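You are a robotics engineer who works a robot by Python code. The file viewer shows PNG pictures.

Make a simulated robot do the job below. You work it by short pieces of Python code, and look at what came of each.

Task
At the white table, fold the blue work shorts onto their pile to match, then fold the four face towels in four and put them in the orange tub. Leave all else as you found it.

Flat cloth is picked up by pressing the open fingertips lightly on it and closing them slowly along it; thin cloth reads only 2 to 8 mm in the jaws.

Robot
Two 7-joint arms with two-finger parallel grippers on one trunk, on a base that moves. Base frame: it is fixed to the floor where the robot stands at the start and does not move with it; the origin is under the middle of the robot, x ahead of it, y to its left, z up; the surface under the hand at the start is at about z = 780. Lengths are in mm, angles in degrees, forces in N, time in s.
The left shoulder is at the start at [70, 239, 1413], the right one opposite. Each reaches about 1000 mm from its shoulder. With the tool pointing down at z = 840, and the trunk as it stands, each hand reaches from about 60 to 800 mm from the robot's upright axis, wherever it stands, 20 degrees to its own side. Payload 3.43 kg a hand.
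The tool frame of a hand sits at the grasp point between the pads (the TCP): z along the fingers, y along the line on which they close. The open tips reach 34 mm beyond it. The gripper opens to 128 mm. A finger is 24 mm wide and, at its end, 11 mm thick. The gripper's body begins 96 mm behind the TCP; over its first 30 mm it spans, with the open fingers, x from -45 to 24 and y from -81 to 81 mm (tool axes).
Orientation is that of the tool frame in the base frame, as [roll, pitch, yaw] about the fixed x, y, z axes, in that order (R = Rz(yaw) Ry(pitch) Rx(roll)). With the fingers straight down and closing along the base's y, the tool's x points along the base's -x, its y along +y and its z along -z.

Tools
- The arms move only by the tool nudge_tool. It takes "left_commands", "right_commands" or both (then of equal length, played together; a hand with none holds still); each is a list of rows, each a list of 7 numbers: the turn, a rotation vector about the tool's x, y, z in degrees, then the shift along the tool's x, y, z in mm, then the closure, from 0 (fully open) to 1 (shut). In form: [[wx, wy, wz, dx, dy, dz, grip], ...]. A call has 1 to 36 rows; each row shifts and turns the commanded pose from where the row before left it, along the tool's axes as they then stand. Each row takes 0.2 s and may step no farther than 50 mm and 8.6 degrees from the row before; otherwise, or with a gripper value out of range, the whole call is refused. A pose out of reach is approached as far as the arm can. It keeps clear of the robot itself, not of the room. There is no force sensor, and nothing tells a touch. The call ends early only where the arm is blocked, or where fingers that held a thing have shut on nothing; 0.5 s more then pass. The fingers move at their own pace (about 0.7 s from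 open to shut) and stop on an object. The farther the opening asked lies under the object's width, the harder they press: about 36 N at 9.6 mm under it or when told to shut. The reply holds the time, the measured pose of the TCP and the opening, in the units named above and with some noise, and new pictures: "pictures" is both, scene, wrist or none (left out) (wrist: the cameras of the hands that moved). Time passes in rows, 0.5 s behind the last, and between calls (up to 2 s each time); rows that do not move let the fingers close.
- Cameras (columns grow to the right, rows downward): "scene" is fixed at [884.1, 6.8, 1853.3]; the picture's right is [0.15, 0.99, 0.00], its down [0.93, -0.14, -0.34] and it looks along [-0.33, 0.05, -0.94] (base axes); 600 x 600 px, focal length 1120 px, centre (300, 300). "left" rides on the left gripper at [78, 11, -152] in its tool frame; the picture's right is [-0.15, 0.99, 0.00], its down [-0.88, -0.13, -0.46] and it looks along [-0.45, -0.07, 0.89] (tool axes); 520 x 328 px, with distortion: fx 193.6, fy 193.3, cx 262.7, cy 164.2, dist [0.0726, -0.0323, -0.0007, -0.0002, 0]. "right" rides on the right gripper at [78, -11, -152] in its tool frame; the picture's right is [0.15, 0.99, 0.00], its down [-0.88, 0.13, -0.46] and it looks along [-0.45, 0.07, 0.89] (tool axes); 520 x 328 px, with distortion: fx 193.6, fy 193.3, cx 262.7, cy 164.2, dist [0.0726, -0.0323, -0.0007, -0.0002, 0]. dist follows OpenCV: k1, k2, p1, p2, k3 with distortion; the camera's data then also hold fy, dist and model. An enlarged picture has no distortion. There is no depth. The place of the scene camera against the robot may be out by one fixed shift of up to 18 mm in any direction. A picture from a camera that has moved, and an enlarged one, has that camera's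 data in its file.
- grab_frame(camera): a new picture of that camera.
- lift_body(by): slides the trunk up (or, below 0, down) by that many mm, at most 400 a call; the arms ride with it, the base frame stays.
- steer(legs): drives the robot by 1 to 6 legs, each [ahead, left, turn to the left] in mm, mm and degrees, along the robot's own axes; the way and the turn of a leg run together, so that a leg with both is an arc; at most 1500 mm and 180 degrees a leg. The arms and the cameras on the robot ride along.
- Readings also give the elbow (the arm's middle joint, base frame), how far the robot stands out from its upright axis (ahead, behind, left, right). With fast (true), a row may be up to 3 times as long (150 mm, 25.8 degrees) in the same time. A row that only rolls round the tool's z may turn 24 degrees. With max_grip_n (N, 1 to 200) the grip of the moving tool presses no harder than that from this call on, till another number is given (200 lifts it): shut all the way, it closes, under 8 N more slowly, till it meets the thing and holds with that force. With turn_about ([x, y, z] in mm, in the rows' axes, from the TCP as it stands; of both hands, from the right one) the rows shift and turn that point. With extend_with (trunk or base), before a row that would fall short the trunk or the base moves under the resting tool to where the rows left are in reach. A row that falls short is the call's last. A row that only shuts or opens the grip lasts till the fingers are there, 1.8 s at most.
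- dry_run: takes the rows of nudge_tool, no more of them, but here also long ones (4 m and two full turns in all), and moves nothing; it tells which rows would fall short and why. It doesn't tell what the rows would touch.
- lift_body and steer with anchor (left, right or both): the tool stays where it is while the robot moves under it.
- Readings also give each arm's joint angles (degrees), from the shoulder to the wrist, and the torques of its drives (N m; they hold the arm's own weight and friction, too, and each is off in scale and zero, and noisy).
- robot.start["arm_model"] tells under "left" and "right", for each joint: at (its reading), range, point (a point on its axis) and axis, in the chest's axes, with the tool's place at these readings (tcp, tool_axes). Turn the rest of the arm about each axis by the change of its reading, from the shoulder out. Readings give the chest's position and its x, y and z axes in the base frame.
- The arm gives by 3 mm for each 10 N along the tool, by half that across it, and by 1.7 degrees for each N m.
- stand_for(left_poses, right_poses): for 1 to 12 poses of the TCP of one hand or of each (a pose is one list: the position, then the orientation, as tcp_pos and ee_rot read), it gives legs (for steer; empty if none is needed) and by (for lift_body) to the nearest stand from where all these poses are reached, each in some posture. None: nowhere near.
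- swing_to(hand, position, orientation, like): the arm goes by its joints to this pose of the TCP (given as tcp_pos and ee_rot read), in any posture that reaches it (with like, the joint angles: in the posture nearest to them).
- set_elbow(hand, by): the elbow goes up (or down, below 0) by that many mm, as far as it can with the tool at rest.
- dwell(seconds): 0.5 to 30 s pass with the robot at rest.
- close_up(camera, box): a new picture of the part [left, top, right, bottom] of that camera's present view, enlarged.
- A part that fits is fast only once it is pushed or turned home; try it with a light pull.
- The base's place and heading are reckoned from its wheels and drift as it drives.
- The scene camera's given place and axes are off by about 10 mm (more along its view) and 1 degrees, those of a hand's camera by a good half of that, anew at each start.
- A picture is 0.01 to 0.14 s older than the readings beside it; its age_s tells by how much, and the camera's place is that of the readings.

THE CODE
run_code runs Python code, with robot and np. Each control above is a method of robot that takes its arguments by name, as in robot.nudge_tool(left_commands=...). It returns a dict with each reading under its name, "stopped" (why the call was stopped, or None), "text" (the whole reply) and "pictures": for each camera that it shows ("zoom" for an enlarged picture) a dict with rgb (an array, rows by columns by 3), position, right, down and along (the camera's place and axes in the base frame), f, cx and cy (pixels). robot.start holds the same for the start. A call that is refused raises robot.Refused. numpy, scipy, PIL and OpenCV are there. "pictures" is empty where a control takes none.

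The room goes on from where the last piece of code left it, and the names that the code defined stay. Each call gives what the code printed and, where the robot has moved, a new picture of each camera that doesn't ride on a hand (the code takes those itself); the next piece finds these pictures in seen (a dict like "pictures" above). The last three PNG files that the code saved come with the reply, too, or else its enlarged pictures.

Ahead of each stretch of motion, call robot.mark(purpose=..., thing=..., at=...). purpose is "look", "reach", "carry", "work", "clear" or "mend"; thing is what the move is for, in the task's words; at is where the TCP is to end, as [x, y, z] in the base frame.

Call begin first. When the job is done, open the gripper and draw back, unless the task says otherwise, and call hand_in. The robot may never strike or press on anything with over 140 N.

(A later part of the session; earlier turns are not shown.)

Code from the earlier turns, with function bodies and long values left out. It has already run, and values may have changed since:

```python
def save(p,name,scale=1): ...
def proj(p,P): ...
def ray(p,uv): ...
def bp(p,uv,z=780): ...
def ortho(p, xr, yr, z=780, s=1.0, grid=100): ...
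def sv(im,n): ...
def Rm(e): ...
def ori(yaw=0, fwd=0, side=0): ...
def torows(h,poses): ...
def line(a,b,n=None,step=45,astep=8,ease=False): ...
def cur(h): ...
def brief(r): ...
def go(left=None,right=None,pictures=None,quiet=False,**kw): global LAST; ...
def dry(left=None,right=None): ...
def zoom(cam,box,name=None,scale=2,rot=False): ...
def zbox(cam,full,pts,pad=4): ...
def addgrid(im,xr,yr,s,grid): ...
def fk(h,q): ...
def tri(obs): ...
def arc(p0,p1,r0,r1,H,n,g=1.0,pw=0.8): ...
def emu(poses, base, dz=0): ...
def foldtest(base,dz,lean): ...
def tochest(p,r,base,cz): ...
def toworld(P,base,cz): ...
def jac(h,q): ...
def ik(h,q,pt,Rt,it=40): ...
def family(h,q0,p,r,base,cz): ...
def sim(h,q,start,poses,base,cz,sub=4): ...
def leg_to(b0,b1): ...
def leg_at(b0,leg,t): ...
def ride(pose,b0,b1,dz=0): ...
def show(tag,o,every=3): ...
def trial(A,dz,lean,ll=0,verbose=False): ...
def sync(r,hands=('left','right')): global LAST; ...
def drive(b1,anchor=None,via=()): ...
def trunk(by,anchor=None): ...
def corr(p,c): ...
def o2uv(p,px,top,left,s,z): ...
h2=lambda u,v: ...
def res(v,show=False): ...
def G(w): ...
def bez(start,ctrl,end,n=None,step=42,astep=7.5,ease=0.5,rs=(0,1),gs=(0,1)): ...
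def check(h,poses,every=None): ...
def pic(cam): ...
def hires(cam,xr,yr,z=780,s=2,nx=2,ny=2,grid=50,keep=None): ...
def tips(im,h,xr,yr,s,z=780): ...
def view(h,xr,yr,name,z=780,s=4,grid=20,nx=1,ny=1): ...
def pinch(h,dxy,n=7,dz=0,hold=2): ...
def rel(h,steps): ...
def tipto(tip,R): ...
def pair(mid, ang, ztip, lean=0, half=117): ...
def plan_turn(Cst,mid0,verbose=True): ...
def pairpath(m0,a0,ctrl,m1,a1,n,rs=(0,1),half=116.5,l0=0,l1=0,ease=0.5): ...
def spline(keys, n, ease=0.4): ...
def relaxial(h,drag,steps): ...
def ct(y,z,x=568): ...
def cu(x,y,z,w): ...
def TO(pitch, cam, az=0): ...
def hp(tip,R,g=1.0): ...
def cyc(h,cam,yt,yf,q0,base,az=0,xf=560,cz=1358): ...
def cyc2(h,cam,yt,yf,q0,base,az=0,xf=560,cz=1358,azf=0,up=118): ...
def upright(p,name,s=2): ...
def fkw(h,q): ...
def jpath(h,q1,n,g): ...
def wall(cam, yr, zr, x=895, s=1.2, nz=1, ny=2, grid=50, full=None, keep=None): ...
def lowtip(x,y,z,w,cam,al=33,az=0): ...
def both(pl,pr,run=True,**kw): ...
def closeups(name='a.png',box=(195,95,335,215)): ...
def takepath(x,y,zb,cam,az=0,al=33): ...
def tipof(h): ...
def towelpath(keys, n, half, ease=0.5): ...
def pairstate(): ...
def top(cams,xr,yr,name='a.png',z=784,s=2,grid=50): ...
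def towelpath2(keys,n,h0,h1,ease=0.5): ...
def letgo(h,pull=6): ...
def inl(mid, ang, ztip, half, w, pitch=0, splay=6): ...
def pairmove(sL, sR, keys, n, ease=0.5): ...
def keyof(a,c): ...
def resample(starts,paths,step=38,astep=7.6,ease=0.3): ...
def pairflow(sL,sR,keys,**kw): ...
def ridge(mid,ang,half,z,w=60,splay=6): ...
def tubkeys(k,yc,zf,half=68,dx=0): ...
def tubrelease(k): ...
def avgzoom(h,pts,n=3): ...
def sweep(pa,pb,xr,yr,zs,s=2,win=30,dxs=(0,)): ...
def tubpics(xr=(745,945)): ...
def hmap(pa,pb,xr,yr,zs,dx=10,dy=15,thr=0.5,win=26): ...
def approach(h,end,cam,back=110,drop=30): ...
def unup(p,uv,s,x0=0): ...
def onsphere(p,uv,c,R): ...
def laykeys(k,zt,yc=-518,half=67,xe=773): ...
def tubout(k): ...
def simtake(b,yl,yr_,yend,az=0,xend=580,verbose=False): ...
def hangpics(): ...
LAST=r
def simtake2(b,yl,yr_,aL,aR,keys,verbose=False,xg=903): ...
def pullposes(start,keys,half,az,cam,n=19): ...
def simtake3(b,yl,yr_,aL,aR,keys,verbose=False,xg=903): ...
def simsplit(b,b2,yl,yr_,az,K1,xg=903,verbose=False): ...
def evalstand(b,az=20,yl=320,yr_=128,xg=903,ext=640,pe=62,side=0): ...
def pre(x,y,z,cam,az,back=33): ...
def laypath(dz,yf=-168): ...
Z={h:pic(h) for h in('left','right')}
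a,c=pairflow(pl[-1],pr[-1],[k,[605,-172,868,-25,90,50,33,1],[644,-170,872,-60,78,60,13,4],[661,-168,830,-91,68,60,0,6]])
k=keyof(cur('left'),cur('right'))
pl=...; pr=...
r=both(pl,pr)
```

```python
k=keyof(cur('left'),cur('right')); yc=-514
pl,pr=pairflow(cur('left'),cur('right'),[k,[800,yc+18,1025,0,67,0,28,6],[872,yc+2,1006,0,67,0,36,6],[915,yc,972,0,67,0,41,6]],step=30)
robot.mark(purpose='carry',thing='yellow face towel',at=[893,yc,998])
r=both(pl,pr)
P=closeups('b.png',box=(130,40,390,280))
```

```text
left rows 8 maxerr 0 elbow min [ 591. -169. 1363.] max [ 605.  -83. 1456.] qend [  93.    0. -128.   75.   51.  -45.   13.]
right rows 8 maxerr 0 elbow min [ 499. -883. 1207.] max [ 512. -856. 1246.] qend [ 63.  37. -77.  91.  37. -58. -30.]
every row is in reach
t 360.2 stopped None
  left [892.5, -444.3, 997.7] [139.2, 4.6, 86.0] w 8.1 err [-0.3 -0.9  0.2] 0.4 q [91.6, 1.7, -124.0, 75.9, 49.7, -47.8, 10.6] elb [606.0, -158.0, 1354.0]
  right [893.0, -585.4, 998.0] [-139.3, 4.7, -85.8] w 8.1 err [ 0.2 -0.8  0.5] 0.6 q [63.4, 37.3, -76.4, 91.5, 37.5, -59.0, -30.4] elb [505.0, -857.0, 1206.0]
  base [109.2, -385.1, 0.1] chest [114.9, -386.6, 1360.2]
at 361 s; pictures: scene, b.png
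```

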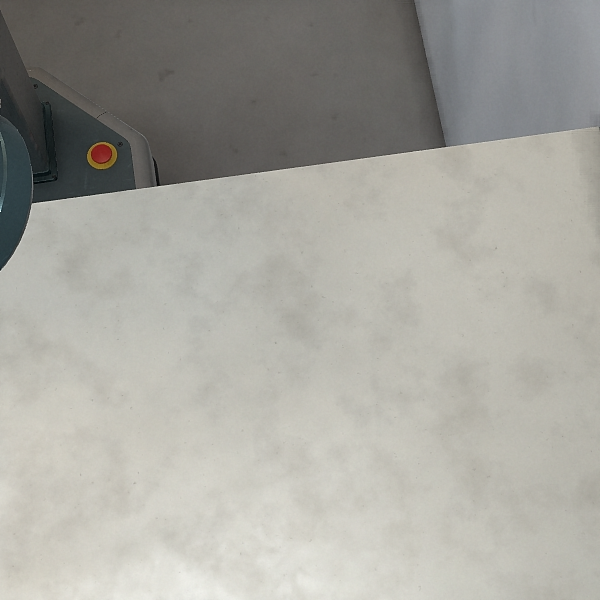

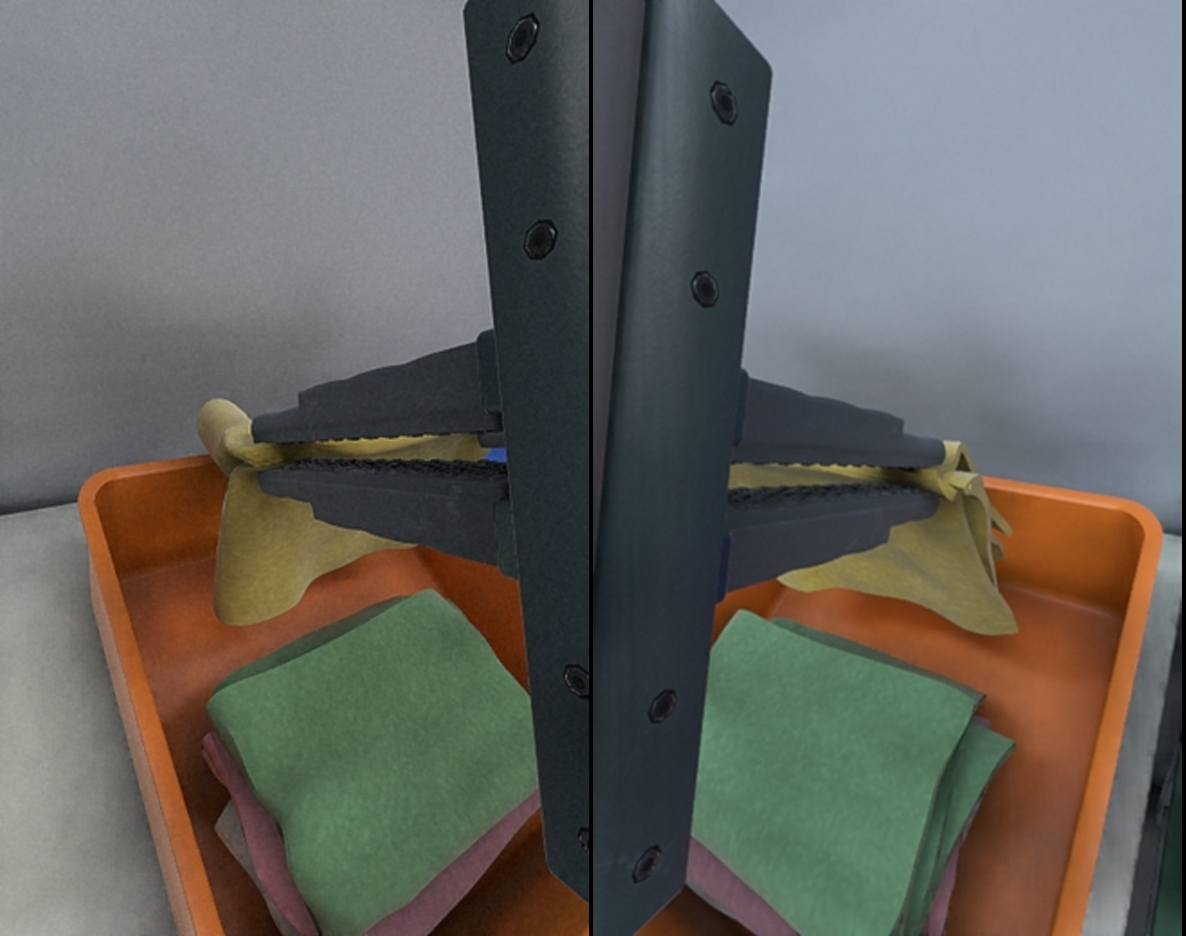

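```python
k=keyof(cur('left'),cur('right')); K=laykeys(k,848,yc=-514,xe=773); K[1][0]=902; K[1][6]=39; K[2][0]=876; K[3][0]=843
pl,pr=pairflow(cur('left'),cur('right'),K,step=20)
robot.mark(purpose='carry',thing='yellow face towel',at=[769,-514,899])
r=both(pl,pr)
tubpics((735,910))
top(('left','right'),(720,960),(-660,-380),'b.png',z=866,s=2.5,grid=20)
hmap(Z['left'],Z['right'],(780,890),(-630,-410),np.arange(840,895,1.))
```

```text
left rows 9 maxerr 0 elbow min [ 602. -160. 1299.] max [ 606. -153. 1345.] qend [  84.    2. -120.   71.   88.  -52.  -18.]
right rows 9 maxerr 0 elbow min [ 494. -866. 1190.] max [ 503. -848. 1200.] qend [ 61.  36. -80.  87.  66. -73. -39.]
every row is in reach
t 363.2 stopped None
  left [769.4, -445.0, 898.9] [172.7, 6.0, 89.4] w 7.8 err [ 0.5 -1.6  0.3] 0.3 q [83.5, 2.4, -118.5, 71.5, 86.7, -52.4, -17.1] elb [602.0, -154.0, 1298.0]
  right [768.9, -585.1, 898.8] [-173.0, 6.1, -89.3] w 7.8 err [ 0.  -0.5  0.2] 0.2 q [61.4, 36.1, -79.6, 87.6, 65.4, -73.0, -38.7] elb [504.0, -849.0, 1193.0]
  base [109.2, -385.1, 0.1] chest [114.5, -386.5, 1362.2]
    -430 -445 -460 -475 -490 -505 -520 -535 -550 -565 -580 -595 -610
880    .    .    .  864  858  853  850  850  848  844  842  847  842
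870    .    .    .  874  869  869  865  866  866  859  860  855    .
860    .    .    .  875  885  881  884  882  880  856  850  854    .
850    .  851    .    .  883  894  885  869  868  867  863  853  844
840    .  851    .    .  867  891  869  869  868  866  841  853  842
830    .  852    .  866  867  869  869  869  867  866    .  852  843
820    .  852    .    .  867  868  869  868  867    .    .  851  842
810    .  856    .    .  866  841  865    .    .    .    .  850  841
800    .  855  851    .  853  841  861    .    .    .    .  848    .
790    .    .    .    .    .    .    .    .    .    .    .  849    .
at 363 s; pictures: scene, a.png, b.png
```

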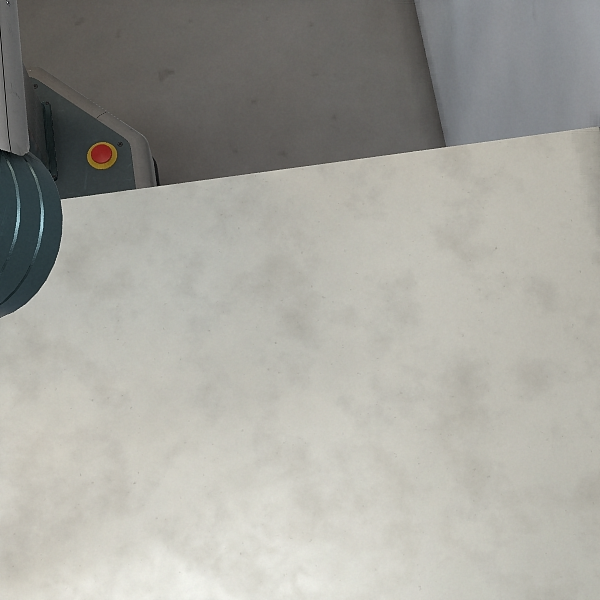

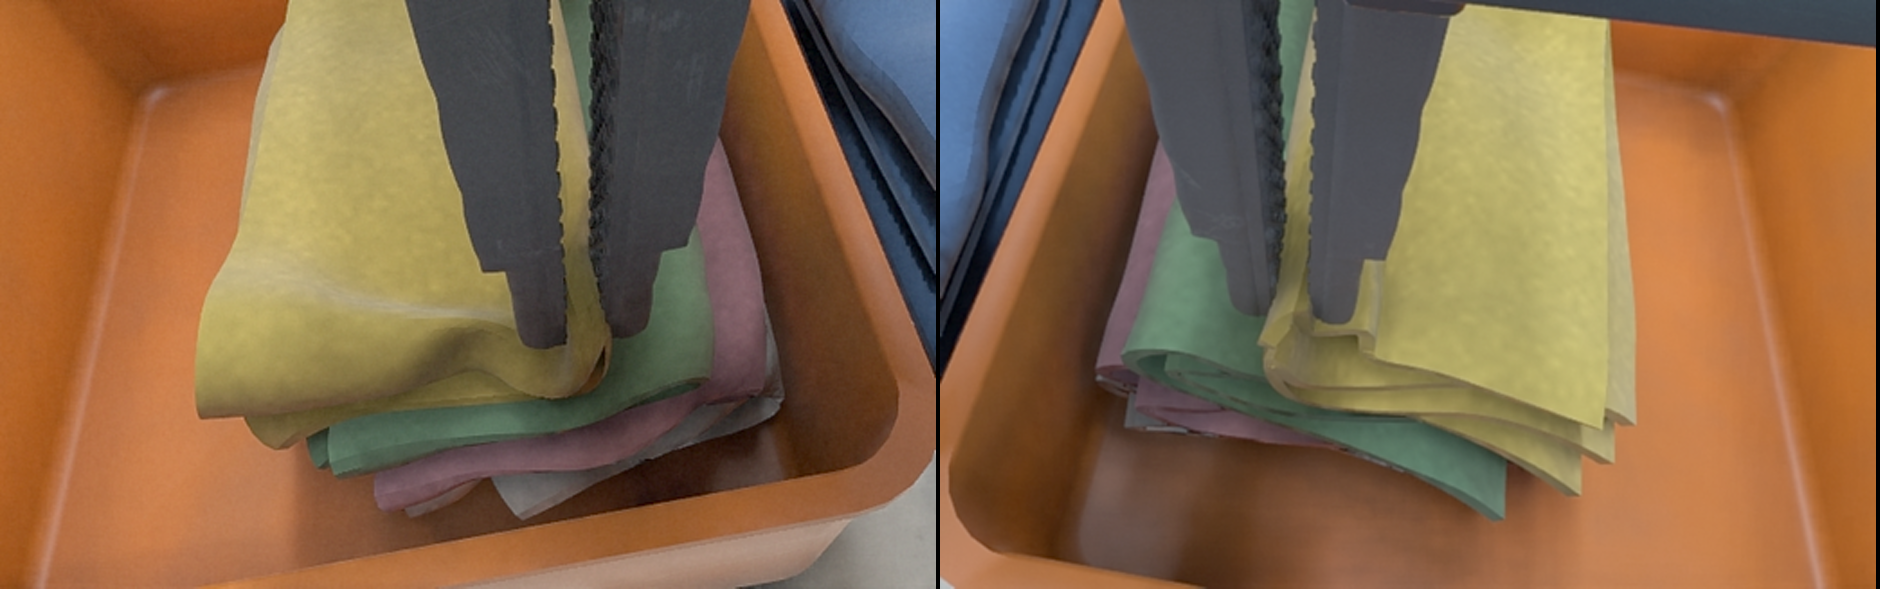

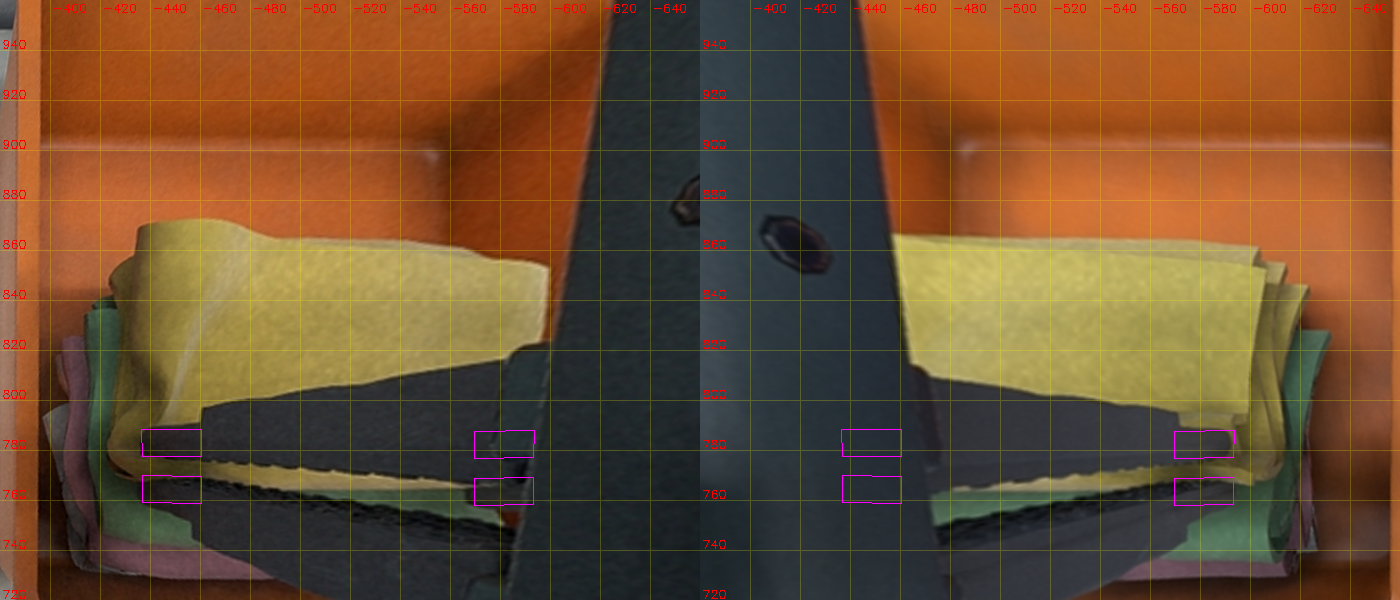

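```python
k=keyof(cur('left'),cur('right')); x,y,z,ang,half,w,p,s=k
K=[[x-3,y,z+2,ang,half,17,p,s],[x-7,y,z+6,ang,half,25,p-1,s],[x-9,y,z+14,ang,half,27,p-1,s],[x-10,y,z+30,ang,half,28,p,s]]
Q=[inl(q[:2],q[3],q[2],q[4],q[5],q[6],q[7]) for q in K]; pl=[a for a,_ in Q]; pr=[c for _,c in Q]
a,c=pairflow(pl[-1],pr[-1],[K[-1],[760,y+4,935,0,half+4,45,12,6],[748,y+18,990,0,82,85,23,4],[730,y+34,1030,0,95,126,32,2]])
robot.mark(purpose='clear',thing='yellow face towel',at=[712,-480,1059])
r=both(pl+a,pr+c)
tubpics((715,900))
top(('left','right'),(690,990),(-680,-360),'b.png',z=868,s=2.2,grid=20)
hmap(Z['left'],Z['right'],(735,890),(-630,-410),np.arange(840,905,1.))
```

```text
left rows 9 maxerr 0 elbow min [ 596. -154. 1298.] max [ 606.  -92. 1443.] qend [ 103.   11. -123.  114.   55.  -65.   26.]
right rows 9 maxerr 0 elbow min [ 478. -906. 1192.] max [ 502. -849. 1241.] qend [ 67.  45. -79. 125.  43. -85. -13.]
every row is in reach
t 366.5 stopped None
  left [712.5, -385.0, 1058.7] [148.2, 1.7, 89.0] w 125.6 err [ 0.5 -1.2 -0.1] 0.2 q [103.8, 10.5, -123.1, 114.1, 55.1, -65.0, 26.4] elb [595.1, -92.0, 1445.0]
  right [712.3, -576.0, 1059.0] [-148.0, 1.9, -89.1] w 125.6 err [0.3 0.2 0.2] 0.3 q [67.2, 45.4, -78.6, 125.4, 43.1, -85.8, -12.7] elb [481.0, -906.0, 1242.0]
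  base [109.2, -385.1, 0.1] chest [114.0, -386.3, 1360.8]
    -430 -445 -460 -475 -490 -505 -520 -535 -550 -565 -580 -595 -610
880  872  859  859  888  888  855  859  855  857  851  855  857  856
870  866  866  867  860  872  864  865  864  870  869  863  863  863
860  868  867  871  862  879  888  883  881  880  877  883  864  863
850  868    .  864  863  902  901  900  898  898  890  877  865  864
840  870    .  865  864  897  904  868  903  867  866  868  866  858
830  870    .  887  866  867  868  868  868  867  867  870  870  859
820  871  885  866  867  868  868  868  868  867  868  871  872  864
810  869    .    .  867  868  868  867  867  867  868  871  873  865
800  867  877    .  868  868  868  867  867  868    .    .    .  867
790  867  876    .  869  869  869  869    .    .  873  877  880  861
780  867  876    .    .  871    .  844    .  845  878  876  879    .
770  866  846  840  842  874  840  842  840  842  844  842  880  873
760  847  854  867  861  841  847  844  847  859  847  845  858    .
750  847  857  879  852  867  873  875  876  866  866  855  856  842
at 367 s; pictures: scene, a.png, b.png
```

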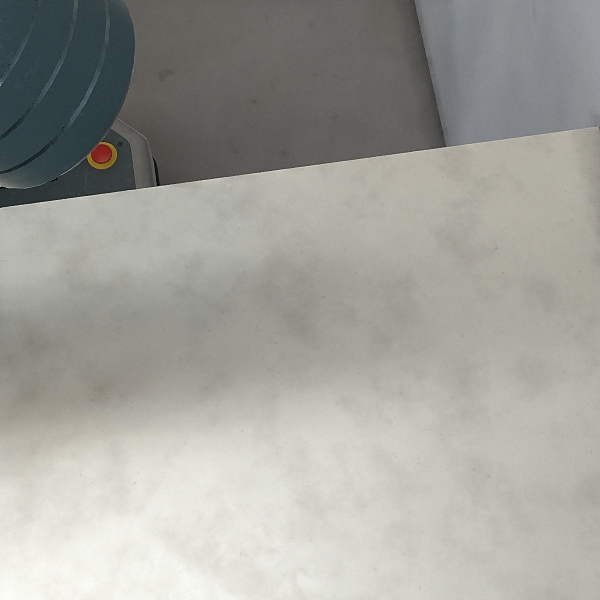

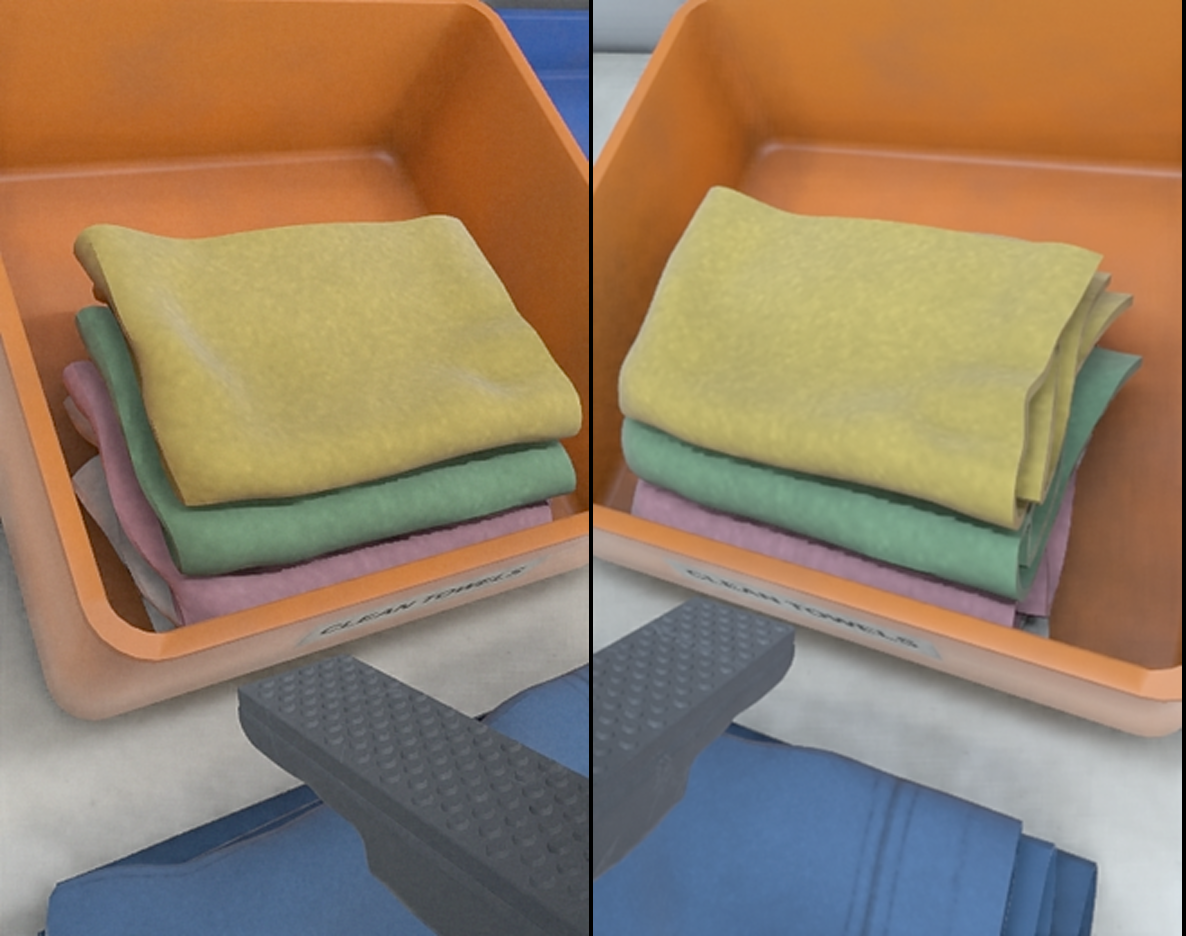

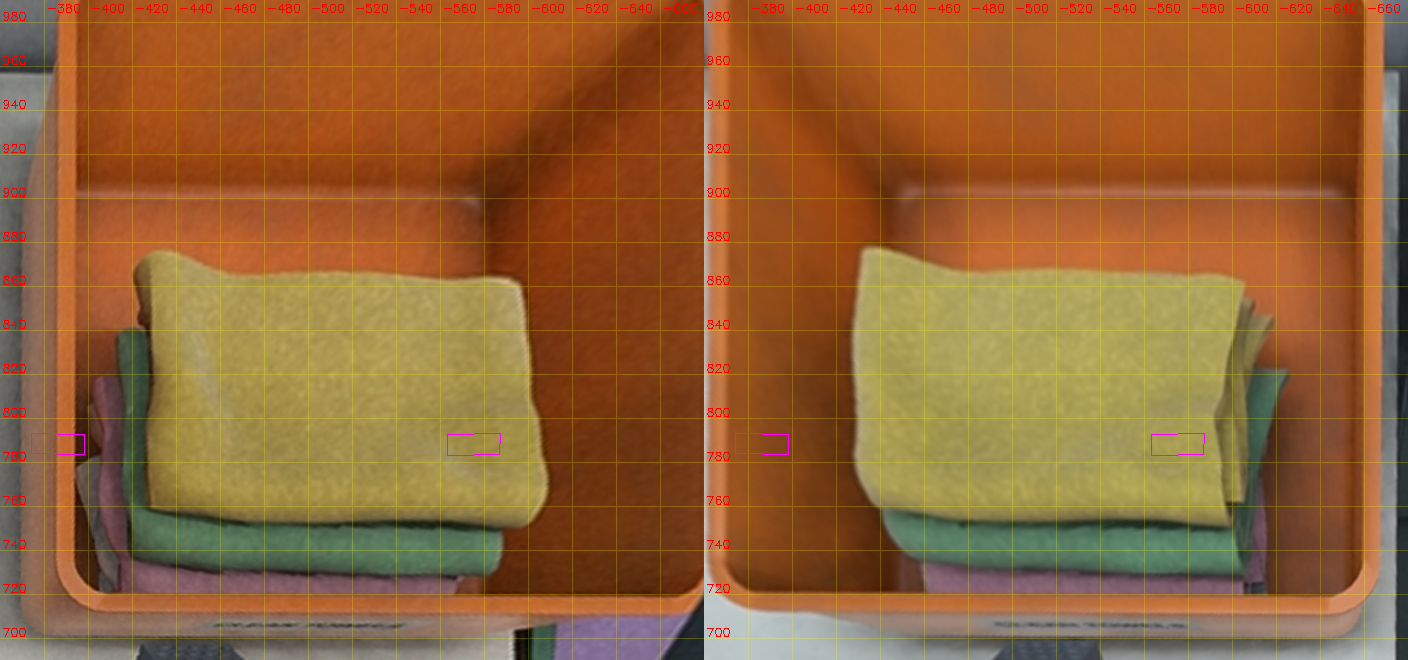

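```python
top(('left','right'),(320,720),(-700,-300),'a.png',z=822,s=1.8,grid=50)
top(('left','right'),(660,1020),(-700,-340),'b.png',z=890,s=1.6,grid=20)
sv(np.hstack([upright(pic('left'),None,2),upright(pic('right'),None,2)]),'c.png')
```

```text
at 367 s; pictures: a.png, b.png, c.png
```

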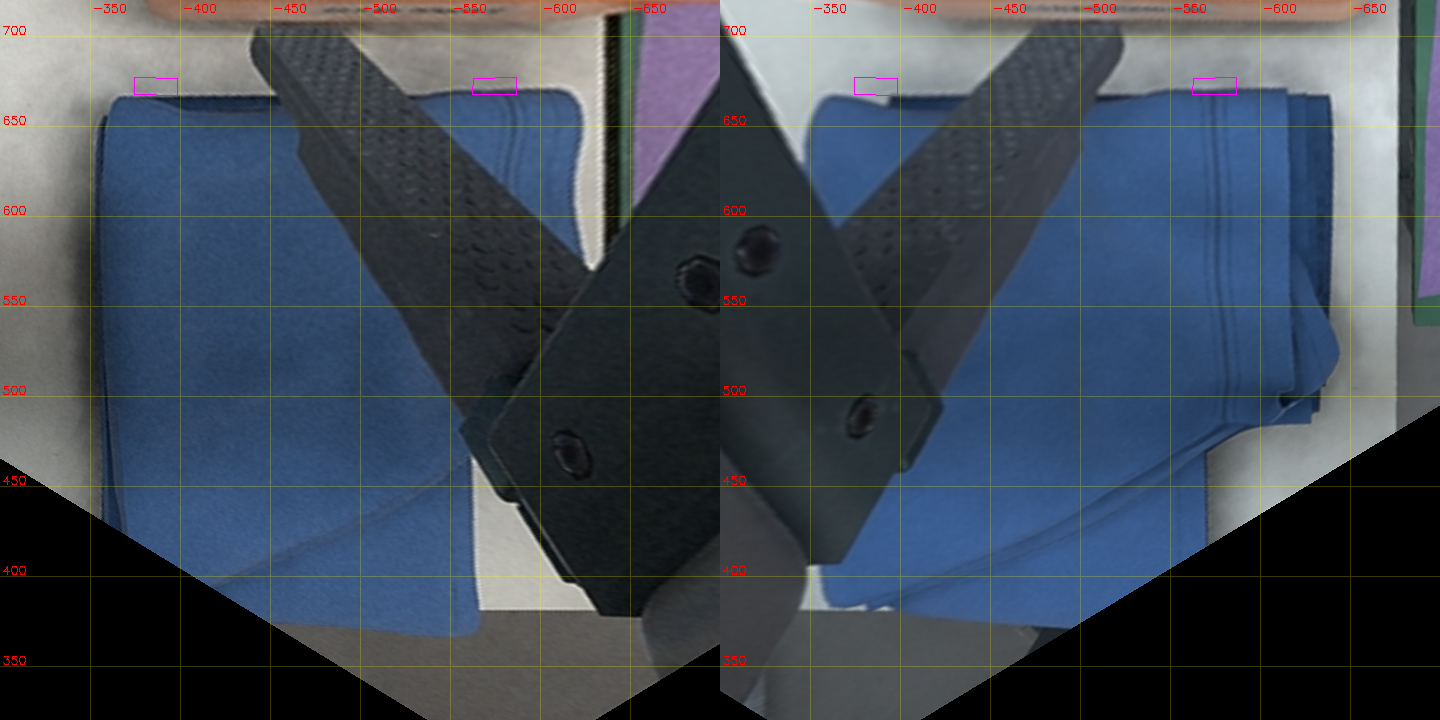

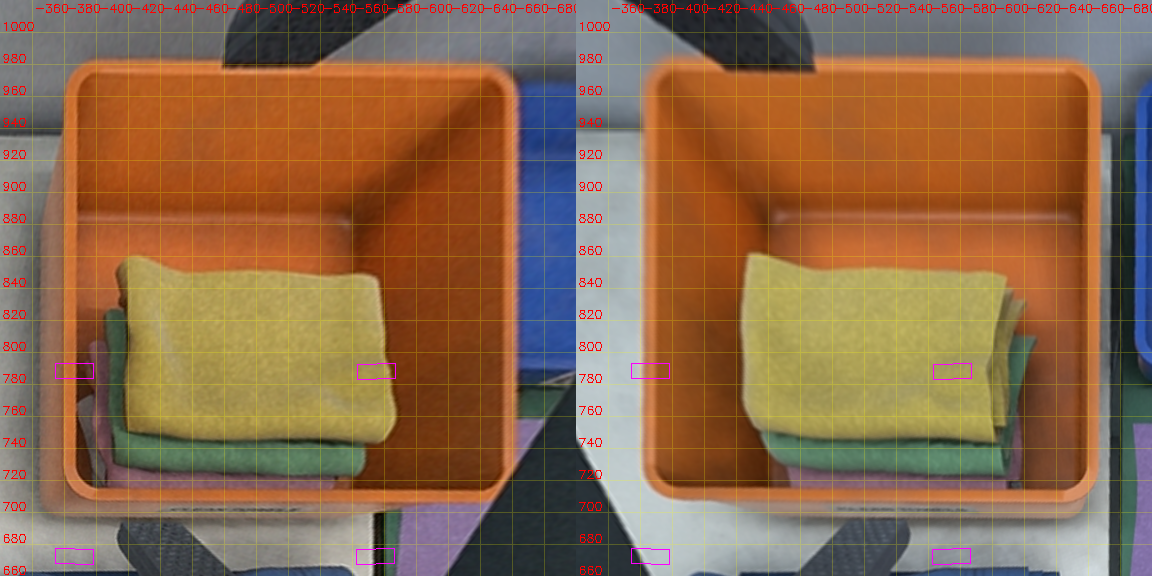

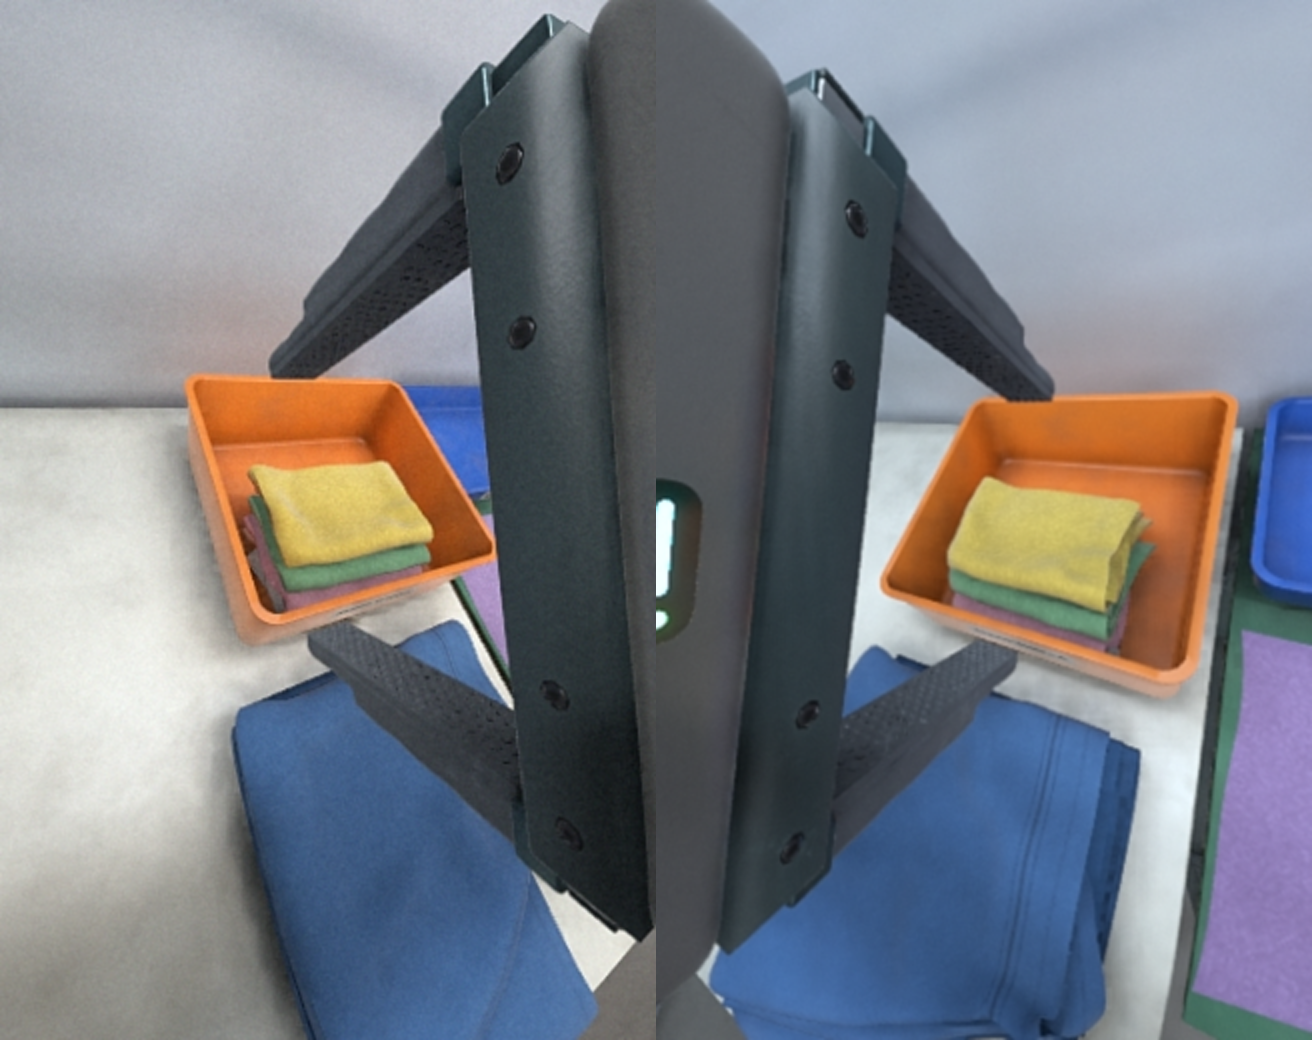

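Request:
hand_in()

```text
Handed in.
```

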